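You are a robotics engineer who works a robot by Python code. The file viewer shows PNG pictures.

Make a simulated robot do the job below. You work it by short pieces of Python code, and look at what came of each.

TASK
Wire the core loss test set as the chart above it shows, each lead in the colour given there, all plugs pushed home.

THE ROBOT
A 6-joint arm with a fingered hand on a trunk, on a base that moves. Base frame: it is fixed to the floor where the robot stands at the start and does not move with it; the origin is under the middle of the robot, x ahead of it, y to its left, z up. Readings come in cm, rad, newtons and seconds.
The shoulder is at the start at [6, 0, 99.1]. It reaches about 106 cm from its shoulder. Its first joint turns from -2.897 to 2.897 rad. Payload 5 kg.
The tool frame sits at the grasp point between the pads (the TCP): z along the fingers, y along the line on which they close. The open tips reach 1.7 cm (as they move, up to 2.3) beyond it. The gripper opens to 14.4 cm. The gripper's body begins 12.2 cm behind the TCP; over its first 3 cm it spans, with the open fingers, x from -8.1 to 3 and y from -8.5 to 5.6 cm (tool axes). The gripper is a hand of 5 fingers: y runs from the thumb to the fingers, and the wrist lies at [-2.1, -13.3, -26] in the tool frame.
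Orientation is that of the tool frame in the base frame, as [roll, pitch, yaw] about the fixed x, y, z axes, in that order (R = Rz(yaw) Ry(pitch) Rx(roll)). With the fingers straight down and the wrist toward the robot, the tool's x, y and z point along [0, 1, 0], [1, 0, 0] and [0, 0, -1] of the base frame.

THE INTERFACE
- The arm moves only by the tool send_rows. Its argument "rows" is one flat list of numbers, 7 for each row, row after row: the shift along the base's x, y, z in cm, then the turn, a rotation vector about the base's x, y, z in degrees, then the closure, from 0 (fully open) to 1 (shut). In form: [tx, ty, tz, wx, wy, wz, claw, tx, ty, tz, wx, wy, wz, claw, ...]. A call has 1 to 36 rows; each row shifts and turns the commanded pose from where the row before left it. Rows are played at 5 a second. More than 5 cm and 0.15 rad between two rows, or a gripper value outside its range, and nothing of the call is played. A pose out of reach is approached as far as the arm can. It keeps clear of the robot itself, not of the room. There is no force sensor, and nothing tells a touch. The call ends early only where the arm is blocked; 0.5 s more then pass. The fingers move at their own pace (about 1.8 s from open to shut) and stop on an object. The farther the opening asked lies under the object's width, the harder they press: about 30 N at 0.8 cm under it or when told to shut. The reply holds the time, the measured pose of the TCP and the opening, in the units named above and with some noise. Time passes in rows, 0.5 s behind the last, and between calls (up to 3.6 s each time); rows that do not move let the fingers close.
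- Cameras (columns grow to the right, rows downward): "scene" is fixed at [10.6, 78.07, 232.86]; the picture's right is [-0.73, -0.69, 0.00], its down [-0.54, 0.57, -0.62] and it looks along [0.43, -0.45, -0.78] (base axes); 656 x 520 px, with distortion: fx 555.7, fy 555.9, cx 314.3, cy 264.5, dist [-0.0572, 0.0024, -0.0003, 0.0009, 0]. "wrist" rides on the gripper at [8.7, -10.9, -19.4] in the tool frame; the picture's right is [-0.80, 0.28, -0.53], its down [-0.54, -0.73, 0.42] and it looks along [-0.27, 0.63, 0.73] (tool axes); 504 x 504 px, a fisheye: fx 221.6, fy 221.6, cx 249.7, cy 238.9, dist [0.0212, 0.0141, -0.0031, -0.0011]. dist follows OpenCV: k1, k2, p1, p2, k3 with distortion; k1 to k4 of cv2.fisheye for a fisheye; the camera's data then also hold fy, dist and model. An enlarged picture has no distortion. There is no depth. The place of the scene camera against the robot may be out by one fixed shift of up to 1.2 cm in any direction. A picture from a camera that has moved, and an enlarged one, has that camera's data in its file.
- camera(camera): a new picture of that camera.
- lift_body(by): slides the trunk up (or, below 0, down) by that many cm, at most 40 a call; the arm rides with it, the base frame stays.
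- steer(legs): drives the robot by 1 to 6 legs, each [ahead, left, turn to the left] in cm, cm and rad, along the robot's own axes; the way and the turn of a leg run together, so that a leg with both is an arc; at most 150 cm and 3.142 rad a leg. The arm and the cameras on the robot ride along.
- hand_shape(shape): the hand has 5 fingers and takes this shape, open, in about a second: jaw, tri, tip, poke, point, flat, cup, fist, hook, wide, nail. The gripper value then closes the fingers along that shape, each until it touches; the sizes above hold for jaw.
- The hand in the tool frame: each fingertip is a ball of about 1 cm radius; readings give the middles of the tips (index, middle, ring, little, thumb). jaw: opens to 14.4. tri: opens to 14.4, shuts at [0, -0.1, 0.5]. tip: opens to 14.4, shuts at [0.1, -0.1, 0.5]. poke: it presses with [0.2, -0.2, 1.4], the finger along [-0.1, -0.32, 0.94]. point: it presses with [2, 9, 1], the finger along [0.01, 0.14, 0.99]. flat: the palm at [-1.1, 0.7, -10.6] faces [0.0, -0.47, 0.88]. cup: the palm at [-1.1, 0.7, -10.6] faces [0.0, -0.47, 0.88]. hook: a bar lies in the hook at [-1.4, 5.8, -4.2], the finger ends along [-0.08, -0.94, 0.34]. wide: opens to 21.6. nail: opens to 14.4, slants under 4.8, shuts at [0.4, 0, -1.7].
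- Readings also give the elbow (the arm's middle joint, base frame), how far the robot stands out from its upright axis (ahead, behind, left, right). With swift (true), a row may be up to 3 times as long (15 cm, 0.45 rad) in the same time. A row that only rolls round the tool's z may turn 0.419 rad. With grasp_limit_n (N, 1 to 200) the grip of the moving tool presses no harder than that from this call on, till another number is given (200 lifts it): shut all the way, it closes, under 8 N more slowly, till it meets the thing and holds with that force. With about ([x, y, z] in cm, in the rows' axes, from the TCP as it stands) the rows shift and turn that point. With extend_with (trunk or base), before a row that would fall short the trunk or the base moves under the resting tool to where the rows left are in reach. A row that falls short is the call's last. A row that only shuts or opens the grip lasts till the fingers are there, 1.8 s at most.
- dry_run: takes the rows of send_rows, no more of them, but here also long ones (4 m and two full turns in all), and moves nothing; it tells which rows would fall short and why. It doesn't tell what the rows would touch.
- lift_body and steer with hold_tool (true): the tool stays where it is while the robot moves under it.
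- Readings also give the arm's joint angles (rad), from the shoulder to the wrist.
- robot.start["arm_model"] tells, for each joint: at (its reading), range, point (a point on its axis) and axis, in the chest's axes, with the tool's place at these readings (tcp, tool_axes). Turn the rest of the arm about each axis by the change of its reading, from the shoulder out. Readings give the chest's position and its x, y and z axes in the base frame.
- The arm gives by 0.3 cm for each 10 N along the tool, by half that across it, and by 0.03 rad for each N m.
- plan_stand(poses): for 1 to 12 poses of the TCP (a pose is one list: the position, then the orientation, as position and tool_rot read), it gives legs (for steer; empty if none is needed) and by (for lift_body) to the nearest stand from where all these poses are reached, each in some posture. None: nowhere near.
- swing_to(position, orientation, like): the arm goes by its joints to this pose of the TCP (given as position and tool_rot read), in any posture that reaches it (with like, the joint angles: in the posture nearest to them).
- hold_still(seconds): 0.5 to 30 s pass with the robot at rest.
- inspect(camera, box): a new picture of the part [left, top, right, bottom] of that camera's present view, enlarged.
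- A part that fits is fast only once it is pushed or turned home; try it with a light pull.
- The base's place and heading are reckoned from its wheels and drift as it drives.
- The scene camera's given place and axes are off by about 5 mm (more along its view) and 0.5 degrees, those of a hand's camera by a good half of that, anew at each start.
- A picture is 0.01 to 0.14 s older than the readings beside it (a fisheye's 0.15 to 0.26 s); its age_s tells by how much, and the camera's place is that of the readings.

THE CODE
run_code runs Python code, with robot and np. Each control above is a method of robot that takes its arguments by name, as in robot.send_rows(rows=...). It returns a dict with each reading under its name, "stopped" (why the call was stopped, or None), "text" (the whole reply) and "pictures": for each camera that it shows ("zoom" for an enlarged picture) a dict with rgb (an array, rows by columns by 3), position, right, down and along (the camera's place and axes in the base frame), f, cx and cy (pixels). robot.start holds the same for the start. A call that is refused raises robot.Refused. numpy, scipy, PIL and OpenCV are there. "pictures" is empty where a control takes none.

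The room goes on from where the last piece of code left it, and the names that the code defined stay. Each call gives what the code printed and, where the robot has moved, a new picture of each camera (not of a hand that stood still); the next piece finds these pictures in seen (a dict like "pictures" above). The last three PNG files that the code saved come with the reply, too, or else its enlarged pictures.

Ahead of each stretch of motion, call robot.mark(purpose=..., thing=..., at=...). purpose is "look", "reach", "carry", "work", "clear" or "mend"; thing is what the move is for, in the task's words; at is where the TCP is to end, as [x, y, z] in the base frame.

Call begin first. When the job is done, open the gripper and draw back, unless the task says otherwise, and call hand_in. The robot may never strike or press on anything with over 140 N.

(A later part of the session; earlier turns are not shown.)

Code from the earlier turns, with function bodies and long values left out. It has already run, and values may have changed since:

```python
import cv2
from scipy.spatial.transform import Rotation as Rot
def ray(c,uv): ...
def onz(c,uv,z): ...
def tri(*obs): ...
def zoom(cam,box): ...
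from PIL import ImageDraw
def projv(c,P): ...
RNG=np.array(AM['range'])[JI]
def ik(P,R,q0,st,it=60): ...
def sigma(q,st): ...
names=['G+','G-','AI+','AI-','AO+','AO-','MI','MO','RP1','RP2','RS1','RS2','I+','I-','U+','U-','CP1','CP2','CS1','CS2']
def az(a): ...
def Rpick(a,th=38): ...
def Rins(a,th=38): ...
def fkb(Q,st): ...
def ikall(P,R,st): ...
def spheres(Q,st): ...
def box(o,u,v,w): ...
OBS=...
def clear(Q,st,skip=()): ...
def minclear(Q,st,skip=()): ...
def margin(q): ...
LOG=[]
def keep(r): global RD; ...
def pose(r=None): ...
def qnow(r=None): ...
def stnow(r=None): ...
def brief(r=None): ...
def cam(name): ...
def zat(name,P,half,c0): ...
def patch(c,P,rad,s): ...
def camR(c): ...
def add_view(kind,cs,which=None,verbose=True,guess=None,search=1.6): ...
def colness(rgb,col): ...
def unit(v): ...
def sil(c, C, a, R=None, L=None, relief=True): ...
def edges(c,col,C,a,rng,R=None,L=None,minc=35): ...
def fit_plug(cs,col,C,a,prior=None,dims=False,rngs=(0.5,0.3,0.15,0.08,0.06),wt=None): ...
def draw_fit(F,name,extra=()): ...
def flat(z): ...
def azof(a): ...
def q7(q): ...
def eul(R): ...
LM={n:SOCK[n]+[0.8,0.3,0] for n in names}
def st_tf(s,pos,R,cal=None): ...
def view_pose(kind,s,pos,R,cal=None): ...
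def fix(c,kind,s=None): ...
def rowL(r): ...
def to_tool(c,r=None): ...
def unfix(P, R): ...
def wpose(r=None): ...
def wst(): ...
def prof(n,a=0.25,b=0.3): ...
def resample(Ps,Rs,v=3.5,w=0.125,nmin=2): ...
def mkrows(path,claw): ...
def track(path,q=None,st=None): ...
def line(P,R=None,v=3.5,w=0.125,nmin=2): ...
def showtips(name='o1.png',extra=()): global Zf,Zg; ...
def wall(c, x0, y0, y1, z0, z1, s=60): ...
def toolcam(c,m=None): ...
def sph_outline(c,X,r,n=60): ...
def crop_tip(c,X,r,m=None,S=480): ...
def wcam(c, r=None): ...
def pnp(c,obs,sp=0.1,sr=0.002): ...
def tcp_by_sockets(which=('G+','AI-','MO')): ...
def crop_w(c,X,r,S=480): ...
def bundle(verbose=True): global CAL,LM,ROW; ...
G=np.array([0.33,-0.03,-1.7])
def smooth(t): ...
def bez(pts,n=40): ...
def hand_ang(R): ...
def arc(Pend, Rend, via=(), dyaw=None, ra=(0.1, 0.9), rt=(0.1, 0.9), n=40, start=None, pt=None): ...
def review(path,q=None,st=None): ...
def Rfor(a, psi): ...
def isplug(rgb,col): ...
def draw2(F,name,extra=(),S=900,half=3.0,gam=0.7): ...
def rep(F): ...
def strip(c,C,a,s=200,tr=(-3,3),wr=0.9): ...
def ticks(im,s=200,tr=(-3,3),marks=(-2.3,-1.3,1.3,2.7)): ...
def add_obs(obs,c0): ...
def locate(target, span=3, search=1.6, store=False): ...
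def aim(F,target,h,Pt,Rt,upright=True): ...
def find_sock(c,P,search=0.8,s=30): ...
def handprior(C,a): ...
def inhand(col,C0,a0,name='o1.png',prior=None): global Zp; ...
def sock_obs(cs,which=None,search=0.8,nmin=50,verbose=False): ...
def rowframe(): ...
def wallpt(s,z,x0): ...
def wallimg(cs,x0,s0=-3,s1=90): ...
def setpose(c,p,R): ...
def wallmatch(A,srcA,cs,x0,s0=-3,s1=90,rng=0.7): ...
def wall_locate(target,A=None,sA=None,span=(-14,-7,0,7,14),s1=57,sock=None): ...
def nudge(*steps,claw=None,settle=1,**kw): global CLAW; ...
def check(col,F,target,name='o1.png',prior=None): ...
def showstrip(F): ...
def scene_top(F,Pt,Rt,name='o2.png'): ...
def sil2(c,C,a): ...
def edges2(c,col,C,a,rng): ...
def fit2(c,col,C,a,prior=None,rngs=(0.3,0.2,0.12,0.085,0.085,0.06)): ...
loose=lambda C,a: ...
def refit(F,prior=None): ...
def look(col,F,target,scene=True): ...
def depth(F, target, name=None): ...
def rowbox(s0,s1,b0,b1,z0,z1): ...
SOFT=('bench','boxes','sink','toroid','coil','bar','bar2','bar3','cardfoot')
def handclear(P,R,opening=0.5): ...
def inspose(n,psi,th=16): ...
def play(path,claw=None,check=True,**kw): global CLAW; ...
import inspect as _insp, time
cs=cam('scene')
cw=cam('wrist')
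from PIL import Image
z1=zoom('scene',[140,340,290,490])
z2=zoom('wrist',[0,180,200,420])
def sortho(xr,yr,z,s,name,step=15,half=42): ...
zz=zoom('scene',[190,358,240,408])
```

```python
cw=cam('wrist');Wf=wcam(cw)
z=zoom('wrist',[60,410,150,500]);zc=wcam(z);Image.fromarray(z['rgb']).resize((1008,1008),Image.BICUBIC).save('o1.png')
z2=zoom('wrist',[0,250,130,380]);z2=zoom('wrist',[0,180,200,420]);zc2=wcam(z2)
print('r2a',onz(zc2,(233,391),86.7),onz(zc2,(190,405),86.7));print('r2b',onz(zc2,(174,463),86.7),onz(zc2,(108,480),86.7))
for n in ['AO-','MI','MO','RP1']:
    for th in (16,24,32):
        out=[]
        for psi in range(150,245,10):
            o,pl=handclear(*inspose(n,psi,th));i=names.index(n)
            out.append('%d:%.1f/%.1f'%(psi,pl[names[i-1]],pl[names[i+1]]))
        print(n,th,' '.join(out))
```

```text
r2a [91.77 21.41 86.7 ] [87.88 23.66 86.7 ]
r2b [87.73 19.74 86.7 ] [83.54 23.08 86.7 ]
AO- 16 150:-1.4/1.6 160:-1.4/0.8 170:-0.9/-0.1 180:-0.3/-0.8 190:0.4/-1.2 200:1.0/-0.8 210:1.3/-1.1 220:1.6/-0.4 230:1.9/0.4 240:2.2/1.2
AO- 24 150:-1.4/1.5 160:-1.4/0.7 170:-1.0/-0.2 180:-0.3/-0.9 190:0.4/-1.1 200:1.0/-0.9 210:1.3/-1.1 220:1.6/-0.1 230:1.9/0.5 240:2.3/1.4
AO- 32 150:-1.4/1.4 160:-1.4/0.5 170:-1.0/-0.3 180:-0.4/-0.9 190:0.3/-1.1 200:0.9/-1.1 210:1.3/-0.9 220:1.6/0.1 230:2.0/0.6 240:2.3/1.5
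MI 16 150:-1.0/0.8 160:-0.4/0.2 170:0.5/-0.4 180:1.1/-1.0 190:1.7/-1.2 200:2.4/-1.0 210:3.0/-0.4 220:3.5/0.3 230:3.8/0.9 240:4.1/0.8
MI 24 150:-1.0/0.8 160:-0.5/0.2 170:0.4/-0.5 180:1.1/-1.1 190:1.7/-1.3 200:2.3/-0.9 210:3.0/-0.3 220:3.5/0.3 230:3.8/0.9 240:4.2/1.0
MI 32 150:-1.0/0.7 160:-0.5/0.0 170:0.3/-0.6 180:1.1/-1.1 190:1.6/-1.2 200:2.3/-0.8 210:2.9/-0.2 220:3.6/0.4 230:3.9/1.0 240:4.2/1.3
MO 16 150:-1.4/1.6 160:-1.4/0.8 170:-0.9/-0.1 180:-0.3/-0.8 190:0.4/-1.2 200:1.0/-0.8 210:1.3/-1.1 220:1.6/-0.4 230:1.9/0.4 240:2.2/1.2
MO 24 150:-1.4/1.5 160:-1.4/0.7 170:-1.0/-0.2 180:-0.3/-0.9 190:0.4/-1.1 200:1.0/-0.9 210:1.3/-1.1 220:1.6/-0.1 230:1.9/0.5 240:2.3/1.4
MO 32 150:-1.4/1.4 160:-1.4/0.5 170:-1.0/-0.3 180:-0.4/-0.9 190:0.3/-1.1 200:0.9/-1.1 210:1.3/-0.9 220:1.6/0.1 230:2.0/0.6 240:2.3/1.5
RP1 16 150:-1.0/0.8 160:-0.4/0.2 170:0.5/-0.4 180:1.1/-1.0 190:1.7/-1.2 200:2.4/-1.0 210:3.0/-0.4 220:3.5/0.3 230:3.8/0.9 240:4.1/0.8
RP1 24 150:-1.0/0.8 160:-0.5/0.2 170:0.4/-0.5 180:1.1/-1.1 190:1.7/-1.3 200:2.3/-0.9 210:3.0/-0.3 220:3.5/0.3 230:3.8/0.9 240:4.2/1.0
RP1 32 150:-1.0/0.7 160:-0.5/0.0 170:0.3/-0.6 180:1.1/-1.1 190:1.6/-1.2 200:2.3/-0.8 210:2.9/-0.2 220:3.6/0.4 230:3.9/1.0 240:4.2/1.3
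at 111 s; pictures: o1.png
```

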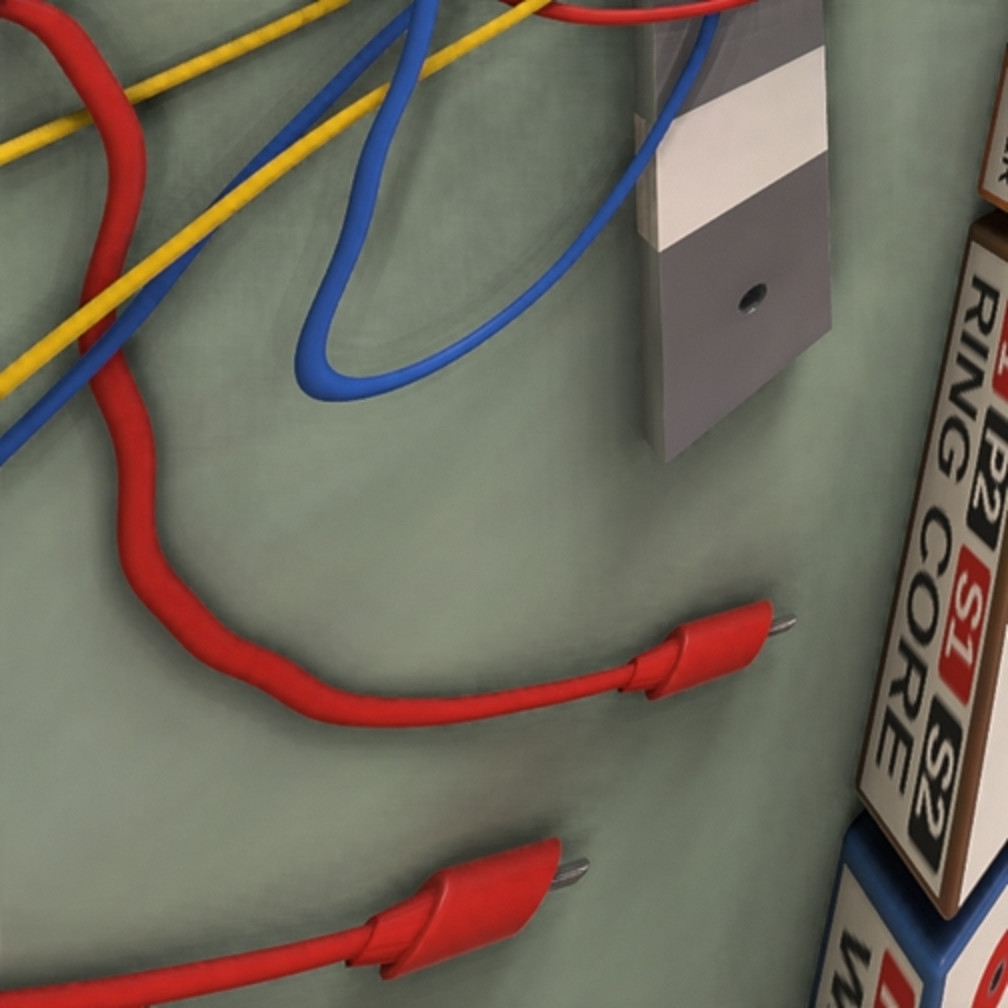

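```python
def benchfit(col,tip,rear,cs,z=86.7):
    a=unit((np.array(tip)-np.array(rear))*[1,1,0]);C=np.array(tip)-2.75*a;C[2]=z
    F=fit_plug(cs,col,C,a,flat(z));print(col,'C',F['C'],'az %.1f'%azof(F['a']),F['n'],F['rms']);return F
Fa=benchfit('r',[91.77,21.41,86.7],[87.88,23.66,86.7],[zc]);Fb=benchfit('r',[87.73,19.74,86.7],[83.54,23.08,86.7],[zc])
draw_fit(Fa,'o1.png')
def pickpose(C,a_deg,th=32,back=0.5,bias=0.15,z=None):
    R=Rpick(a_deg,th);g=np.array(C,float)-back*az(a_deg)-bias*R[:,1];g[2]=87.55-0.1 if z is None else z
    return g-R@np.array([0.33,0,-1.68]),R
for F_ in (Fa,Fb):
    P,R=pickpose(F_['C'],azof(F_['a']));o,_=handclear(P,R,1.0);print(P,{k:round(float(v),1) for k,v in o.items() if v<4})
    for q in ikall(P,R,wst()): print('  ',q,minclear(q[None],wst(),SOFT))
for psi in (190,200,215,230):
    P,R=inspose('AO-',psi,18);print(psi,{k:round(float(v),1) for k,v in handclear(P,R)[0].items() if v<4})
    for q in ikall(P,R,wst()): print('  ',q,minclear(q[None],wst(),SOFT))
print(OBS['bar'])
```

```text
r C [89.51 22.84 86.7 ] az -29.8 [62] [0.21]
r C [85.43 21.5  86.7 ] az -36.3 [64] [0.19]
[89.68 22.91 85.85] {'boxes': 3.1, 'bench': 0.2, 'bar': 1.6}
   [ 0.06  0.81  1.69  2.26 -1.07  0.26] ('card', 9.2)
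   [ 0.06  0.81  1.69 -1.45  1.07  2.82] ('card', 9.2)
[85.6  21.55 85.85] {'bench': 0.2, 'bar': 1.9, 'cardfoot': 4.0}
   [ 0.08  0.78  1.76  2.32 -1.12  0.34] ('card', 6.3)
   [ 0.08  0.78  1.76 -1.43  1.12  2.88] ('card', 6.3)
190 {'boxes': 0.8, 'bench': 3.4, 'bar': 3.4}
   [ 0.35  0.87  1.7  -1.   -1.36 -0.4 ] ('card', 3.6)
   [0.35 0.87 1.7  1.37 1.36 1.97] ('card', 5.8)
200 {'boxes': 0.8, 'bench': 3.4, 'bar': 3.4}
   [ 0.38  0.94  1.53 -1.15 -1.51 -0.25] ('card', 1.2)
   [0.38 0.94 1.53 1.11 1.51 2.02] ('card', 2.6)
215 {'boxes': 0.8, 'bench': 3.4, 'sink': 3.4}
   [ 0.4   1.1   1.22 -1.27 -1.78  0.  ] ('card', 1.4)
   [0.4  1.1  1.22 0.76 1.78 2.03] ('card', -0.2)
230 {'boxes': -0.9, 'bench': 3.4, 'sink': 2.1}
   [ 0.39  1.33  0.76 -1.21 -2.17  0.36] ('card', 2.8)
   [0.39 1.33 0.76 0.41 2.17 1.98] ('card', 2.8)
(array([81.2, 45.5, 86. ]), array([[ 0.23, -0.97,  0.  ],
       [ 0.97,  0.23,  0.  ],
       [-0.  ,  0.  ,  1.  ]]), array([15.72,  4.12,  2.2 ]))
at 111 s; pictures: o1.png
```

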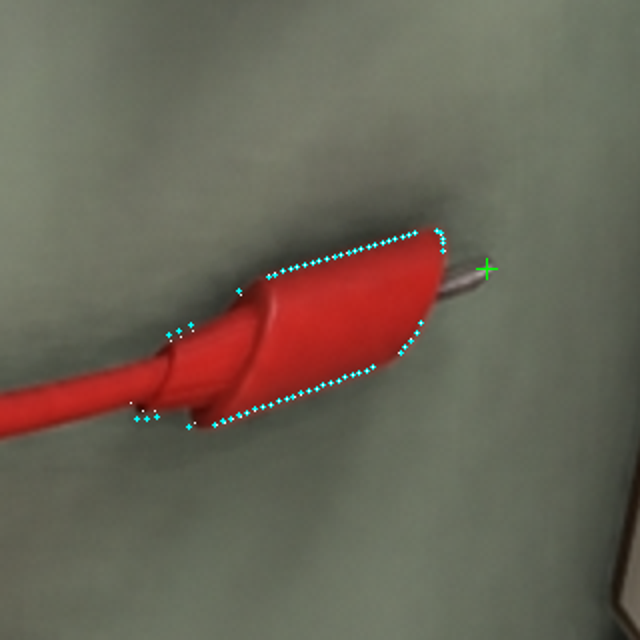

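```python
for r in LOG[-22:]:
    P,R=pose(r);print(r['t'],r['shape'],np.round(P,2),np.round(hand_ang(R),1),r['gripper_width'],r['fingertips'][0],r['fingertips'][4])
def jpath(q1,q0=None,n=30):
    q0=qnow() if q0 is None else q0;return q0+np.outer(np.linspace(0,1,n),np.array(q1)-q0)
def jreview(q1,q0=None,st=None):
    st=st or wst();Q=jpath(q1,q0);p=fkb(Q,st)[0];c=clear(Q,st)
    u=unit(p[-1]-p[0]);d=p-p[0];off=np.linalg.norm(d-np.outer(np.clip(d@u,0,np.linalg.norm(p[-1]-p[0])),u),axis=1)
    print('swing dq',q1-Q[0],'off %.1f'%off.max(),'sink %.1f'%(min(p[0,2],p[-1,2])-p[:,2].min()),{k:round(float(v.min()),1) for k,v in c.items() if v.min()<8});return p
P,R=pickpose(Fa['C'],azof(Fa['a']))
for up in ([0,0,6],[-2,1,7],[-3,1,9]):
    qp,ok=ik(P+up,R,[0.06,0.81,1.69,-1.45,1.07,2.82],wst());print(qp,ok);p=jreview(qp)
print(p[::3])
```

```text
52.8 nail [99.79 47.57 97.44] [144.9 -69.8] 0.45 [0.52, 1.24, -1.61] [0.38, -1.54, -1.76]
85.0 nail [99.52 47.7  94.68] [144.6 -70.4] 0.46 [0.52, 1.24, -1.61] [0.29, -1.36, -1.83]
86.3 nail [99.57 47.61 93.84] [144.7 -70.7] 0.38 [0.52, 1.24, -1.61] [0.13, -1.4, -1.8]
87.7 nail [99.66 47.62 93.82] [144.7 -70.7] 0.34 [0.51, 1.05, -1.6] [0.09, -1.38, -1.82]
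88.5 nail [99.68 47.52 93.85] [144.7 -70.5] 0.34 [0.51, 1.05, -1.6] [0.3, -1.4, -1.79]
89.4 nail [99.56 47.55 94.33] [144.6 -70.5] 0.37 [0.51, 1.05, -1.6] [0.41, -1.39, -1.77]
90.7 nail [99.75 47.61 94.27] [144.6 -73.8] 0.37 [0.51, 1.05, -1.6] [0.41, -1.39, -1.77]
91.8 nail [99.97 47.56 93.73] [144.6 -73.8] 0.39 [0.51, 1.05, -1.6] [0.41, -1.39, -1.77]
92.9 nail [99.87 47.48 93.07] [144.8 -73.9] 0.37 [0.51, 1.05, -1.6] [0.41, -1.39, -1.77]
94.0 nail [99.84 47.7  93.07] [144.6 -73.7] 1.71 [0.43, 2.01, -1.62] [0.27, -2.06, -1.79]
95.2 nail [100.46  47.33  94.28] [144.5 -73.9] 2.03 [0.33, 2.09, -1.58] [0.21, -2.15, -1.73]
95.7 nail [100.59  47.06  94.34] [144.6 -73.9] 2.03 [0.33, 2.09, -1.58] [0.21, -2.15, -1.73]
97.6 nail [100.63  47.09  94.33] [144.6 -73.9] 0.73 [0.53, 1.18, -1.61] [0.28, -1.45, -1.92]
99.0 nail [100.69  47.12  94.05] [144.6 -74. ] 0.74 [0.53, 1.18, -1.61] [0.17, -1.54, -1.95]
100.3 nail [100.74  47.18  93.86] [144.8 -74.1] 0.73 [0.59, 1.23, -1.69] [0.04, -1.37, -1.94]
101.6 nail [100.61  47.09  93.97] [144.6 -73.9] 0.72 [0.6, 1.2, -1.69] [0.12, -1.4, -1.85]
103.2 nail [100.5   46.91  93.81] [144.6 -74.1] 0.68 [0.65, 1.33, -1.56] [0.2, -1.37, -1.87]
104.3 nail [100.49  46.95  93.47] [144.6 -74.1] 0.68 [0.65, 1.33, -1.56] [0.12, -1.36, -2.03]
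105.0 nail [100.5   46.95  93.42] [144.7 -74.1] 0.69 [0.65, 1.33, -1.56] [0.12, -1.36, -2.03]
106.1 nail [100.34  46.92  93.66] [144.6 -74. ] 0.64 [0.65, 1.33, -1.56] [0.25, -1.53, -1.86]
107.8 nail [100.1   46.99  93.92] [144.7 -74.1] 2.4 [0.29, 2.34, -1.62] [0.14, -2.35, -1.83]
111.2 nail [ 94.59  51.31 105.58] [150.1 -34.9] 2.4 [0.36, 2.3, -1.53] [0.22, -2.28, -1.83]
[ 0.06  0.69  1.72 -1.4   1.12  2.7 ] True
swing dq [ 0.07  0.4  -0.19  0.46  1.48  1.75] off 6.3 sink 0.0 {'chart': 7.3, 'card': 7.6, 'boxes': 2.8, 'bench': 6.2, 'bar': 5.3}
[ 0.05  0.63  1.8  -1.41  1.12  2.72] True
swing dq [ 0.06  0.34 -0.11  0.46  1.48  1.77] off 6.0 sink 0.0 {'card': 7.2, 'boxes': 4.3, 'bench': 7.2, 'bar': 5.5}
[ 0.05  0.57  1.83 -1.4   1.13  2.7 ] True
swing dq [ 0.06  0.28 -0.07  0.47  1.49  1.75] off 5.9 sink 0.0 {'card': 6.1, 'boxes': 6.2, 'bar': 7.4}
[[ 94.59  51.22 105.58]
 [ 95.64  48.89 104.47]
 [ 96.39  46.48 103.32]
 [ 96.86  43.93 102.15]
 [ 97.    41.18 100.96]
 [ 96.72  38.23  99.78]
 [ 95.91  35.1   98.6 ]
 [ 94.44  31.86  97.44]
 [ 92.21  28.65  96.36]
 [ 89.16  25.66  95.39]]
at 111 s; pictures: none, as the robot has not moved
```

```python
for r in LOG[-31:-22]:
    P,R=pose(r);print(r['t'],r['shape'],np.round(P,2),np.round(hand_ang(R),1),r['gripper_width'],r['fingertips'][0],r['fingertips'][4])
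def mark(purpose,thing,P):
    robot.mark(purpose=purpose,thing=thing,at=[round(float(x),1) for x in unfix(np.array(P,float),np.eye(3))[0]])
def swing(P,R,q):
    q,ok=ik(P,R,q,wst());assert ok;jreview(q)
    k,c=minclear(jpath(q),wst(),SOFT);assert c>2,(k,c)
    p,r=unfix(P,R);keep(robot.swing_to(position=[float(x) for x in p],orientation=eul(r),like=q7(q)));brief()
def measure(col,C,a,z=86.7,scene=True,name='o1.png'):
    Wf=wcam(cam('wrist'));cs=[wcam(zat('wrist',C,42,Wf))]
    if scene: cs.append(fix(zat('scene',C,27,fix(cam('scene'),'scene')),'scene'))
    F=fit_plug(cs,col,C,a,flat(z) if z else None);print(col,'C',F['C'],'a',F['a'],'az %.1f'%azof(F['a']),F['n'],F['rms']);draw_fit(F,name);return F
P,R=pickpose(Fa['C'],azof(Fa['a']))
mark('reach','red lead plug',P)
swing(P+[-1.5,0.8,6.5],R,[0.05,0.63,1.8,-1.41,1.12,2.72])
Fa2=measure('r',Fa['C'],Fa['a'],scene=False)
```

```text
31.2 nail [87.63 59.92 92.08] [42.6 24.9] 2.23 [0.36, 2.18, -1.59] [0.31, -2.23, -1.81]
33.3 nail [85.65 63.63 86.04] [46.5 32.1] 2.26 [0.36, 2.18, -1.59] [0.31, -2.23, -1.81]
35.2 nail [85.64 63.65 86.06] [46.5 32.1] 0.72 [0.46, 1.18, -1.69] [0.33, -1.55, -1.76]
36.9 nail [85.65 63.68 86.07] [46.6 32.1] 2.42 [0.28, 2.37, -1.52] [0.26, -2.19, -1.69]
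39.1 nail [85.47 63.88 85.97] [46.7 32.3] 2.25 [0.42, 2.03, -1.51] [0.29, -2.19, -1.82]
41.7 nail [85.42 63.83 85.92] [46.5 32.3] 0.58 [0.48, 1.07, -1.7] [0.33, -1.61, -1.68]
42.9 nail [85.37 63.73 88.45] [46.5 32. ] 0.48 [0.52, 1.24, -1.61] [0.38, -1.54, -1.76]
44.2 nail [85.37 63.75 88.41] [46.5 32. ] 0.47 [0.52, 1.24, -1.61] [0.38, -1.54, -1.76]
46.3 nail [85.37 63.75 88.4 ] [46.5 32. ] 0.47 [0.52, 1.24, -1.61] [0.38, -1.54, -1.76]
swing dq [ 0.06  0.36 -0.13  0.46  1.48  1.77] off 6.1 sink 0.0 {'card': 7.4, 'boxes': 3.8, 'bench': 6.7, 'bar': 5.2}
t 114.5 stop None pos [88.18, 23.54, 92.3] rot [-3.139, -0.556, -0.521] w 2.4 tips [0.36, 2.3, -1.53] [0.22, -2.28, -1.83] q [ 0.05  0.65  1.78 -1.41  1.11  2.72] st [ 21.01  45.47 115.99   0.01]
r C [89.31 22.78 86.7 ] a [ 0.87 -0.5  -0.  ] az -29.8 [30] [0.1]
at 114 s; pictures: scene, wrist, o1.png
```

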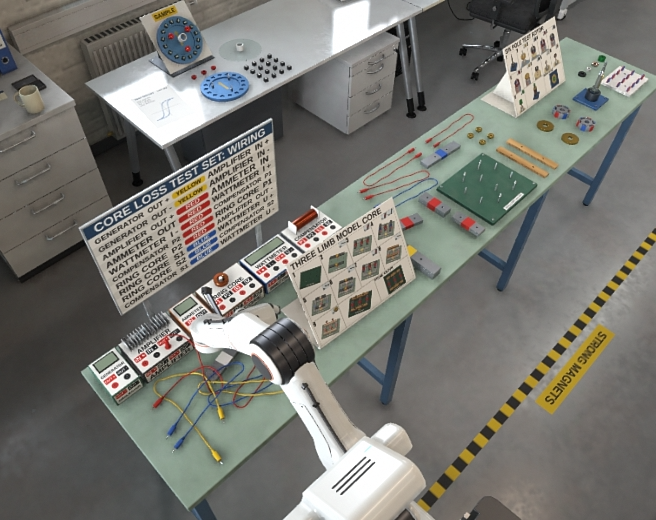

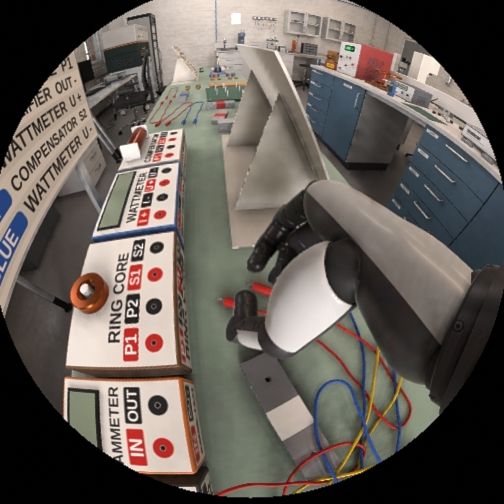

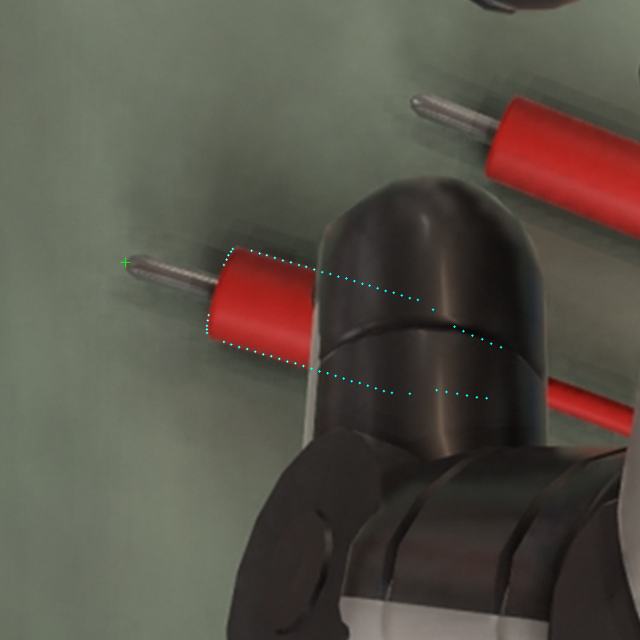

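```python
Pt,Rt,obs=locate('RS1',span=4,store=True)
def grab(C,a_deg,th=32,back=0.5,bias=0.15,z=None,press=0.35,firm=20,lift=3):
    P,R=pickpose(C,a_deg,th,back,bias,z);P0_,R0_=wpose()
    Ps=bez([P0_,P+[0,0,min(2.5,(P0_-P)[2]*0.6)],P-[0,0,press]],20);Rs=[(Rot.from_rotvec(smooth(2*t)*Rot.from_matrix(R@R0_.T).as_rotvec()).as_matrix()@R0_) for t in np.linspace(0,1,20)]
    play(resample(Ps,Rs,v=1.6,w=0.1))
def shut(firm=20):
    nudge([0,0,0],claw=1.0,settle=0,grasp_limit_n=5)
    nudge([0,0,0],claw=1.0,settle=1,grasp_limit_n=firm)
Cp=np.array([89.35,22.8,86.7])
grab(Cp,-29.8)
showtips('o1.png',extra=[Cp+2.75*az(-29.8)])
```

```text
pnp ['RP2', 'RS1', 'RS2', 'RP1', 'I+', 'I-', 'U+', 'U-', 'MI', 'MO', 'CP1', 'CP2', 'CS1', 'CS2'] e 0.23 shift [0.03 0.01 0.21]
t 116.2 stop None pos [89.6, 23.05, 85.85] rot [3.133, -0.557, -0.513] w 2.4 tips [0.43, 2.13, -1.61] [0.22, -2.28, -1.83] q [ 0.06  0.81  1.69 -1.46  1.07  2.82] st [ 21.    45.48 116.     0.01]
  err [0.08 0.17 0.35] [-6.  5.  3.] rows 6
at 117 s; pictures: scene, wrist, o1.png
```

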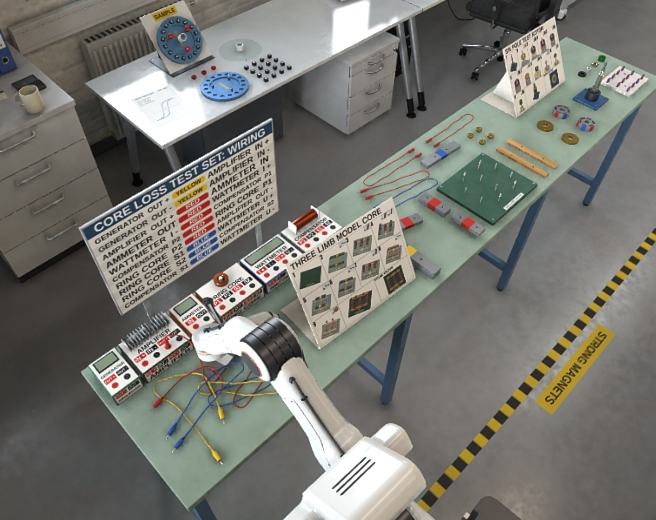

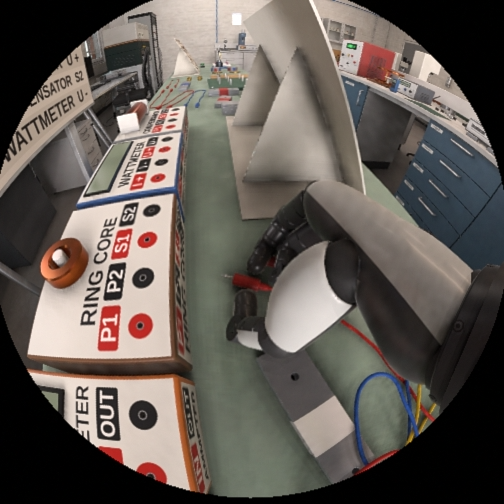

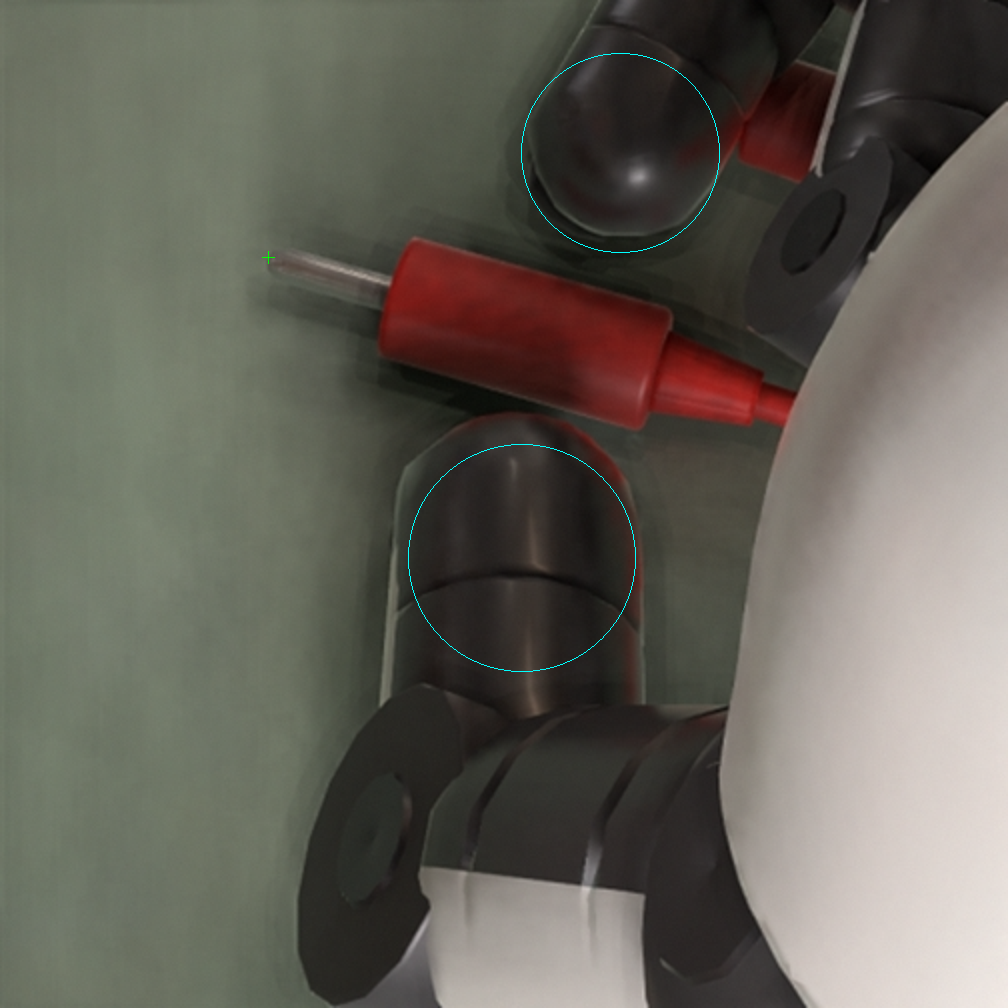

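```python
shut(15)
nudge([0,0,.8],[0,0,.8],[0,0,.8],[0,0,.8],claw=1.0,settle=1)
P,R=wpose()
F=inhand('r',[0.2,-0.1,-0.95],[np.cos(.45),0,np.sin(.45)])
print('theta',np.degrees(np.arctan2(F['a'][2],F['a'][0])))
```

```text
t 121.8 stop None pos [89.58, 23.02, 85.83] rot [3.136, -0.557, -0.516] w 0.29 tips [0.48, 1.09, -1.53] [0.29, -1.39, -1.69] q [ 0.06  0.81  1.7  -1.46  1.07  2.82] st [ 21.    45.47 115.99   0.01]
t 123.1 stop None pos [89.59, 23.04, 85.81] rot [3.138, -0.557, -0.517] w 0.25 tips [0.48, 1.09, -1.53] [0.27, -1.37, -1.65] q [ 0.06  0.81  1.7  -1.45  1.07  2.82] st [ 21.    45.47 115.99   0.01]
t 125.0 stop None pos [89.46, 23.13, 88.87] rot [3.14, -0.556, -0.52] w 0.24 tips [0.48, 1.2, -1.53] [0.27, -1.37, -1.65] q [ 0.06  0.75  1.71 -1.43  1.09  2.77] st [ 21.02  45.47 115.99   0.01]
C [ 0.35 -0.02 -0.63] a [ 0.87 -0.05  0.49] theta 29.6 tip [ 2.73 -0.15  0.73] rms 0.17 {'side': 24, 'rel': 12, 'pin': 12, 'tip': 1, 'front': 18, 'frontp': 11, 'rear': 1, 'rearin': 9} [ 5.16 -5.12  1.39 -0.01]
theta 29.597414011592402
at 125 s; pictures: scene, wrist, o1.png
```

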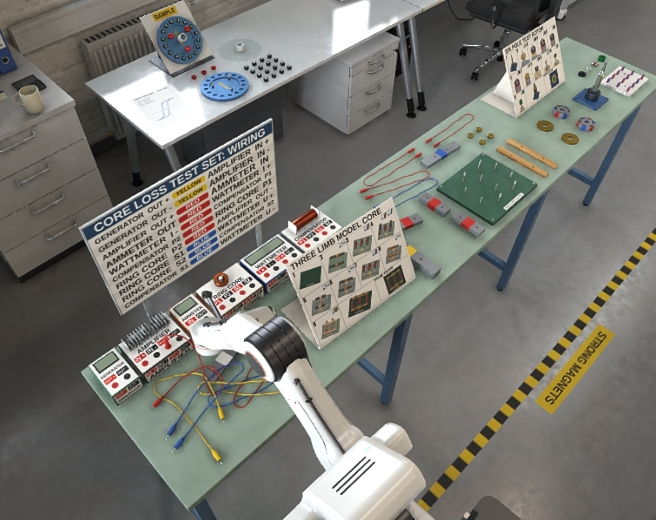

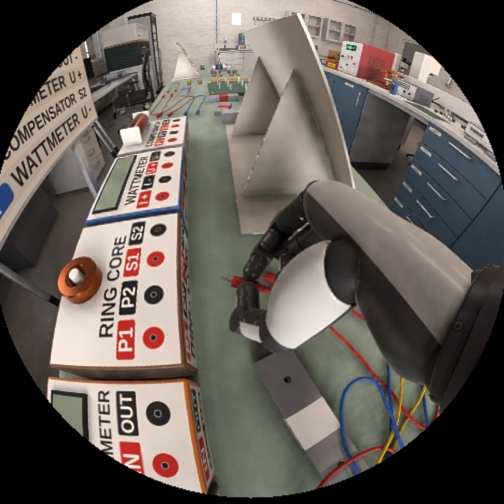

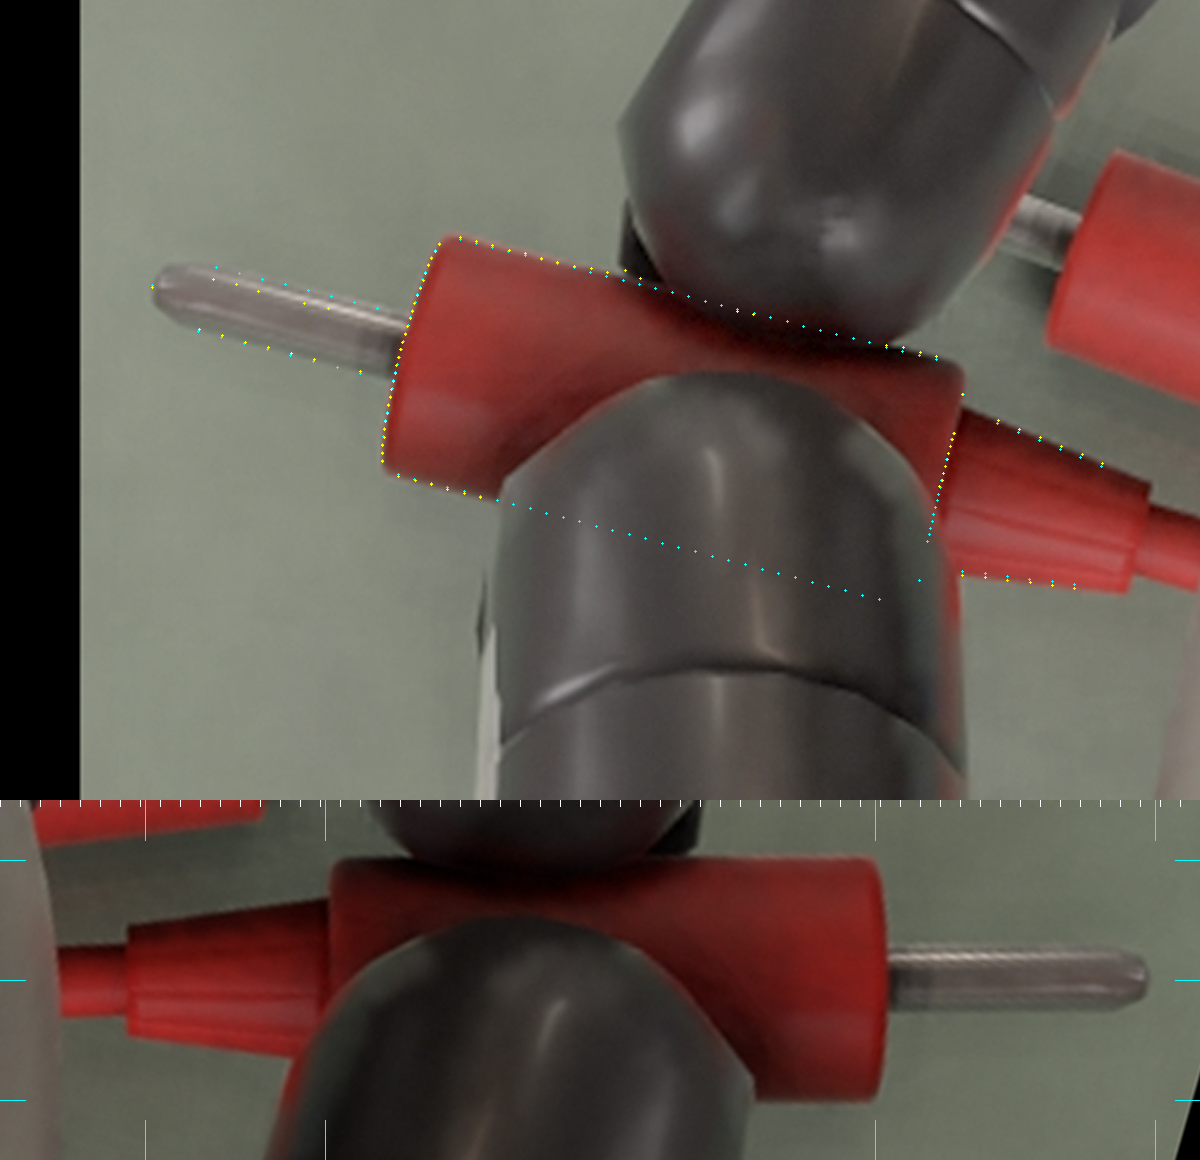

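```python
S0=fix(cam('scene'),'scene')
zs=fix(zat('scene',np.array([95,45,93.]),36,S0),'scene');Image.fromarray(zs['rgb']).resize((1312,1042),Image.BICUBIC).save('o1.png')
I=Image.fromarray(zc2['rgb']).resize((1008,1008),Image.BICUBIC);I.save('o2.png')
```

```text
at 125 s; pictures: o1.png, o2.png
```

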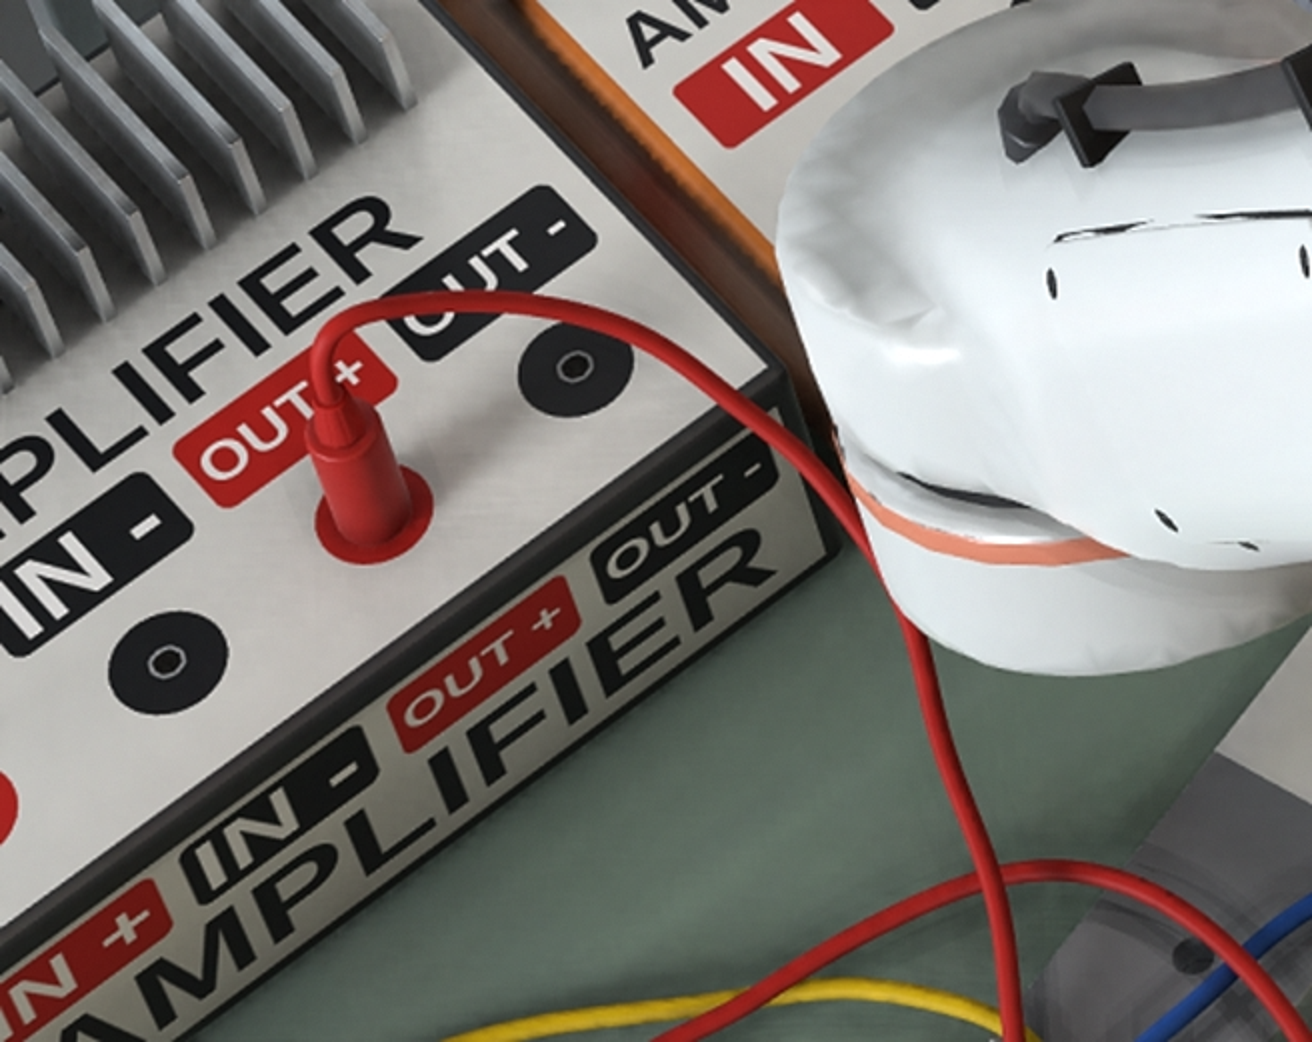

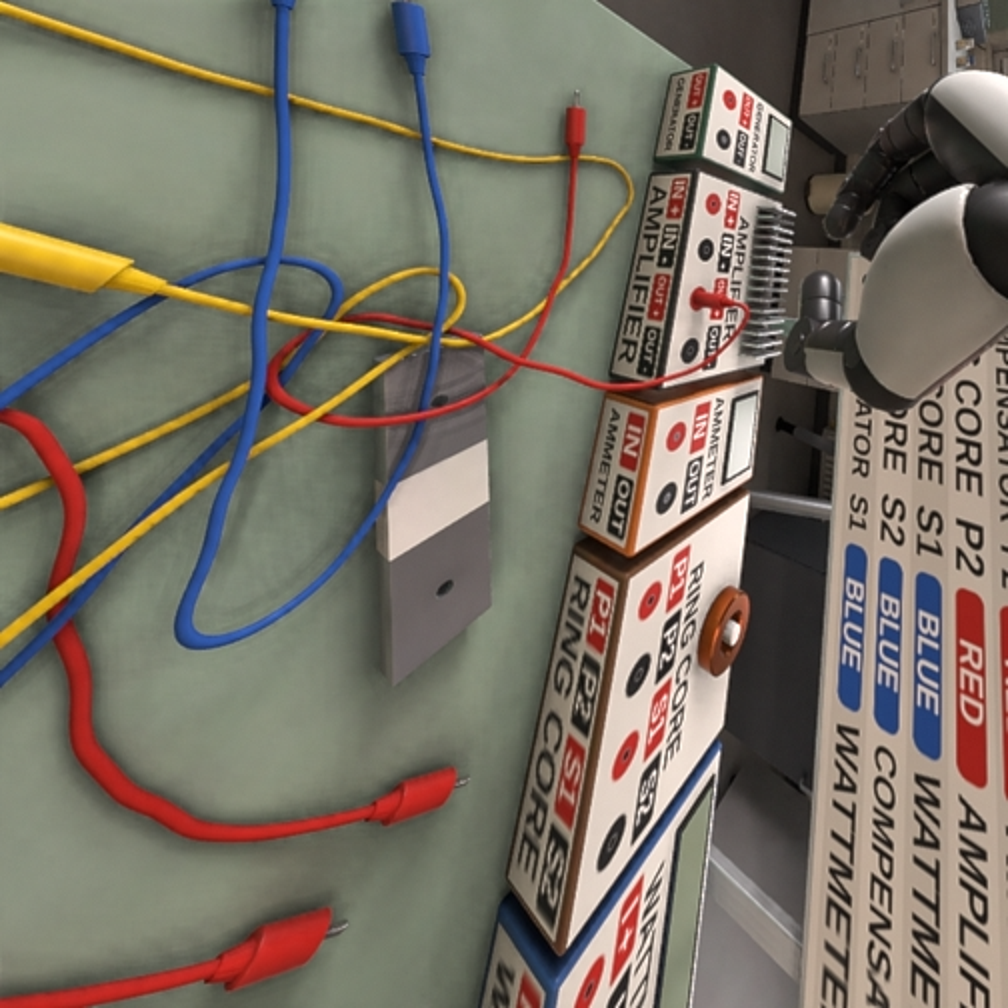

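```python
from scipy.interpolate import splprep,splev
def tricurve(c1,p1,c2,p2):
    t,_=splprep(np.array(p2,float).T,s=0,k=min(3,len(p2)-1));U=np.array(splev(np.linspace(0,1,200),t)).T;out=[]
    for p in p1:
        r=[tri((c1,p),(c2,u)) for u in U];k=int(np.argmin([np.linalg.norm(np.cross(x[0]-ray(c1,p)[0],ray(c1,p)[1])) for x in r]));out.append([*r[k][0],r[k][1][0]])
    return np.array(out)
p1=np.array([(325,390),(330,335),(400,307),(500,302),(600,322),(700,378),(800,458),(880,560),(920,660),(950,780),(990,880),(1012,1000)])/2
p2=np.array([(733,303),(746,315),(738,340),(712,362),(680,378),(640,386),(600,384),(560,372),(520,361),(490,345),(460,333),(430,325)])/2
print(tricurve(zs,p1,zc2,p2).round(1))
```

```text
[[ 98.3  48.1  96.9   0. ]
 [ 98.8  47.5  97.3   0. ]
 [ 97.9  46.7  98.1   0. ]
 [ 97.   45.4  97.9   0. ]
 [ 96.4  44.2  96.6   0. ]
 [ 94.9  43.5  95.7   0. ]
 [ 94.4  42.5  92.6   0. ]
 [100.5  39.2  77.9   0. ]
 [110.5  34.7  56.4   0. ]
 [ 94.7  41.7  80.4   0. ]
 [104.1  37.5  59.2   0. ]
 [ 69.6  52.6 120.5   0. ]]
at 125 s; pictures: none, as the robot has not moved
```

```python
def hoverpose(F,target,psi,h=2.0):
    R=Rfor(F['a'],psi);return LM[target]+[0,0,h]-R@F['tip'],R
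def bestarc(Pe,Re,via,dyaw=None,v=2.5,w=0.12,start=None,q=None,st=None,wins=((0.05,0.9),(0.05,0.65),(0.3,0.95),(0.05,0.5),(0.45,0.95)),show=4):
    st=st or wst();out=[]
    for ra in wins:
        for rt in wins:
            Ps,Rs=arc(Pe,Re,via,dyaw,ra,rt,start=start);path=resample(Ps,Rs,v,w);Q,ok=track(path,q,st)
            if not ok: continue
            c=clear(Q,st);hard=min(x.min() for k,x in c.items() if k not in SOFT);soft=min(x[2:-2].min() for k,x in c.items() if k in SOFT)
            dq=np.abs(np.diff(Q,axis=0)).max();m5=np.abs(Q[:,4]).min();lim=min((Q-RNG[:,0]).min(),(RNG[:,1]-Q).min())
            sc=min(hard,7)+min(soft,3)*1.5-0.15*len(path)-8*max(0,dq-0.25)-20*max(0,0.35-m5)-20*max(0,0.12-lim)
            out.append((sc,ra,rt,len(path),round(hard,1),round(soft,1),round(dq,2),round(m5,2),round(lim,2),path))
    out.sort(key=lambda x:-x[0])
    for o in out[:show]: print(round(o[0],2),*o[1:-1])
    if not out: print('no path');return None
    review(out[0][-1],q,st);return out[0][-1]
P,R=wpose();g0=P+R@G
for psi in (195,205):
    Pe,Re=hoverpose(F,'AO-',psi,2.0);ge=Pe+Re@G
    path=bestarc(Pe,Re,[g0+[-3,3,9],ge+[-3,-4,8]],dyaw=-1)
```

```text
no path
no path
at 125 s; pictures: none, as the robot has not moved
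```

```python
Pe,Re=hoverpose(F,'AO-',200,2.0);ge=Pe+Re@G
print(hand_ang(Re),ikall(Pe,Re,wst()))
for ra,rt in (((0.05,0.9),(0.05,0.9)),((0.3,0.95),(0.05,0.6)),((0.05,0.6),(0.3,0.95))):
    Ps,Rs=arc(Pe,Re,[g0+[-3,3,9],ge+[-3,-4,8]],-1,ra,rt);path=resample(Ps,Rs,2.5,0.12);Q,ok=track(path);print(ok,len(Q),len(path));print(Q[::2], hand_ang(path[len(Q)-1][1]))
```

```text
(np.float64(200.0), np.float64(-60.42897669121666)) [array([ 0.37,  0.84,  1.5 , -1.35, -1.45,  0.07]), array([0.37, 0.84, 1.5 , 0.96, 1.45, 2.38])]
False 11 31
[[ 0.06  0.73  1.72 -1.42  1.1   2.76]
 [ 0.03  0.7   1.65 -1.3   1.26  2.58]
 [ 0.03  0.78  1.42 -1.18  1.55  2.33]
 [ 0.05  0.89  1.16 -1.15  1.87  2.12]
 [ 0.08  1.03  0.86 -1.2   2.23  1.9 ]
 [ 0.13  1.23  0.46 -1.53  2.83  1.45]] (np.float64(-75.36779303889824), np.float64(0.11196799410886529))
False 10 36
[[ 0.06  0.73  1.72 -1.42  1.1   2.76]
 [ 0.05  0.68  1.67 -1.28  1.2   2.49]
 [ 0.06  0.72  1.49 -1.13  1.41  2.08]
 [ 0.08  0.82  1.25 -1.11  1.7   1.7 ]
 [ 0.1   0.99  0.93 -1.22  2.1   1.29]] (np.float64(-31.843999541234083), np.float64(-18.191554972235195))
False 12 37
[[ 0.06  0.73  1.72 -1.42  1.1   2.76]
 [ 0.02  0.72  1.66 -1.34  1.26  2.69]
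 [-0.    0.79  1.48 -1.28  1.51  2.62]
 [-0.01  0.89  1.28 -1.27  1.76  2.56]
 [ 0.    1.01  1.04 -1.3   2.05  2.48]
 [ 0.02  1.17  0.73 -1.45  2.42  2.32]] (np.float64(268.1151703642046), np.float64(31.64345238483899))
at 125 s; pictures: none, as the robot has not moved
```

```python
P,R=wpose()
for lift in ([0,0,0],[-1,3,6],[-2,5,10]):
  for h in (3,5):
    q0,ok=ik(P+lift,R,qnow(),wst());Pe,Re=hoverpose(F,'AO-',200,h);q1,ok=ik(Pe,Re,[0.37,0.84,1.5,-1.35,-1.45,0.07],wst());print(lift,h);p=jreview(q1,q0)
q0,ok=ik(P+[-1,3,6],R,qnow(),wst());Q=jpath(q1,q0,12);p,r,*_=fkb(Q,wst())
for a,b in zip(p,r): print(a+b@F['tip'],np.round(hand_ang(b)),b@F['a'])
for via in ([[72,30,100],[75,42,104]],[[65,30,100],[65,42,106]]):
    path=bestarc(*hoverpose(F,'AO-',200,2.0),via,dyaw=-1)
```

```text
[0, 0, 0] 3
swing dq [ 0.31  0.08 -0.21  0.08 -2.55 -2.68] off 9.2 sink 3.1 {'chart': 5.1, 'card': 2.6, 'boxes': -1.6, 'bench': 0.5, 'bar': 2.5, 'sink': -0.3, 'toroid': 3.0, 'cardfoot': 7.7}
[0, 0, 0] 5
swing dq [ 0.31  0.04 -0.21  0.07 -2.56 -2.64] off 9.4 sink 2.4 {'chart': 4.8, 'card': 3.4, 'boxes': -1.6, 'bench': 1.1, 'bar': 2.6, 'sink': 0.5, 'toroid': 2.8, 'cardfoot': 7.7}
[-1, 3, 6] 3
swing dq [ 0.37  0.22 -0.27  0.02 -2.63 -2.58] off 8.5 sink 4.4 {'chart': 4.3, 'card': 2.6, 'boxes': -1.2, 'bench': 4.7, 'bar': 6.3, 'sink': 0.4, 'toroid': 4.6}
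[-1, 3, 6] 5
swing dq [ 0.37  0.18 -0.26  0.02 -2.64 -2.54] off 8.9 sink 3.4 {'chart': 3.5, 'card': 3.4, 'boxes': -0.1, 'bench': 5.8, 'bar': 6.5, 'sink': 1.4, 'toroid': 4.8}
[-2, 5, 10] 3
swing dq [ 0.4   0.31 -0.3  -0.   -2.7  -2.51] off 7.7 sink 4.5 {'chart': 3.3, 'card': 2.6, 'boxes': 1.1, 'bench': 7.0, 'sink': 1.4, 'toroid': 7.3}
[-2, 5, 10] 5
swing dq [ 0.4   0.27 -0.29 -0.01 -2.71 -2.48] off 8.1 sink 4.5 {'chart': 3.0, 'card': 3.4, 'boxes': 2.4, 'sink': 2.3, 'toroid': 7.7}
[90.88 24.92 95.69] [-30.  32.] [ 0.89 -0.46  0.04]
[95.61 27.74 93.72] [-9. 25.] [ 0.99 -0.12 -0.08]
[98.96 30.97 92.39] [11. 20.] [ 0.96  0.24 -0.17]
[101.02  34.14  91.6 ] [32. 16.] [ 0.8   0.55 -0.24]
[102.03  36.87  91.24] [54. 12.] [ 0.55  0.78 -0.31]
[102.3   38.98  91.2 ] [75.  6.] [ 0.25  0.88 -0.4 ]
[102.14  40.45  91.42] [96. -1.] [-0.03  0.86 -0.5 ]
[101.8   41.38  91.89] [118. -10.] [-0.25  0.74 -0.63]
[101.41  42.    92.63] [140. -22.] [-0.37  0.54 -0.76]
[100.93  42.53  93.71] [162. -35.] [-0.36  0.32 -0.88]
[100.18  43.13  95.16] [182. -48.] [-0.22  0.12 -0.97]
[98.89 43.88 96.98] [200. -60.] [ 0. -0. -1.]
1.48 (0.05, 0.9) (0.3, 0.95) 36 2.4 3.4 0.14 1.1 0.2
1.18 (0.05, 0.65) (0.05, 0.9) 38 2.4 3.4 0.14 1.1 0.21
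1.03 (0.3, 0.95) (0.45, 0.95) 39 2.4 3.4 0.14 1.1 0.18
0.36 (0.3, 0.95) (0.3, 0.95) 38 1.6 3.4 0.15 1.1 0.18
ok True 36 / 36 qend [0.37 0.84 1.5  0.96 1.45 2.38] min|q5| 1.10 maxstep [0.03 0.05 0.08 0.14 0.11 0.09] lim 0.20 {'card': 2.4, 'boxes': 4.2, 'bench': 3.5, 'bar': 2.9, 'sink': 5.9, 'cardfoot': 8.0}
1.03 (0.05, 0.9) (0.05, 0.9) 39 2.4 3.0 0.14 1.09 0.18
0.88 (0.05, 0.9) (0.3, 0.95) 40 2.4 3.0 0.13 1.09 0.15
0.73 (0.3, 0.95) (0.3, 0.95) 41 2.4 3.0 0.14 1.09 0.12
0.58 (0.3, 0.95) (0.45, 0.95) 42 2.4 3.0 0.14 1.09 0.12
ok True 39 / 39 qend [0.37 0.84 1.5  0.96 1.45 2.38] min|q5| 1.09 maxstep [0.04 0.05 0.08 0.14 0.1  0.09] lim 0.18 {'card': 2.4, 'boxes': 4.2, 'bench': 3.5, 'bar': 2.8, 'sink': 5.9, 'cardfoot': 7.9}
at 125 s; pictures: none, as the robot has not moved
```

```python
print(OBS['card'],OBS['cardfoot'],OBS['chart'])
cw=cam('wrist');Wf=wcam(cw)
k1=wcam(zoom('wrist',[200,0,400,250]));k2=fix(zoom('scene',[260,180,430,360]),'scene')
def drawbox(c,key,name,k=2):
    I=Image.fromarray(c['rgb']).resize((c['rgb'].shape[1]*k,c['rgb'].shape[0]*k),Image.BICUBIC);D=ImageDraw.Draw(I)
    for ky in key:
        o,E,L=OBS[ky];V=[o+(np.array([i,j,l])*L)@E for i in(0,1) for j in(0,1) for l in(0,1)]
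        for i in range(8):
            for b in(1,2,4):
                if not i&b:
                    X=np.linspace(V[i],V[i|b],12);X=X[(X-c['position'])@c['along']>1]
                    if len(X)>1: D.line([tuple(u) for u in projv(c,X)*k],fill='magenta')
    I.save(name)
drawbox(k1,['card','cardfoot'],'o1.png');drawbox(k2,['card','cardfoot'],'o2.png')
```

```text
(array([68.7, 15.7, 86.2]), array([[-0.1 , -0.99,  0.  ],
       [ 0.48, -0.05,  0.88],
       [ 0.87, -0.09, -0.48]]), array([42.23, 30.65,  0.5 ])) (array([68.7, 15.7, 85. ]), array([[-0.1 , -0.99,  0.  ],
       [ 0.99, -0.1 ,  0.  ],
       [ 0.  ,  0.  ,  1.  ]]), array([42.23, 18.6 ,  1.3 ])) (array([111.6,  53. ,  99.8]), array([[-0.04, -1.  ,  0.  ],
       [ 0.  ,  0.  ,  1.  ],
       [ 1.  , -0.04, -0.  ]]), array([61.04, 40.  ,  1.5 ]))
at 125 s; pictures: o1.png, o2.png
```

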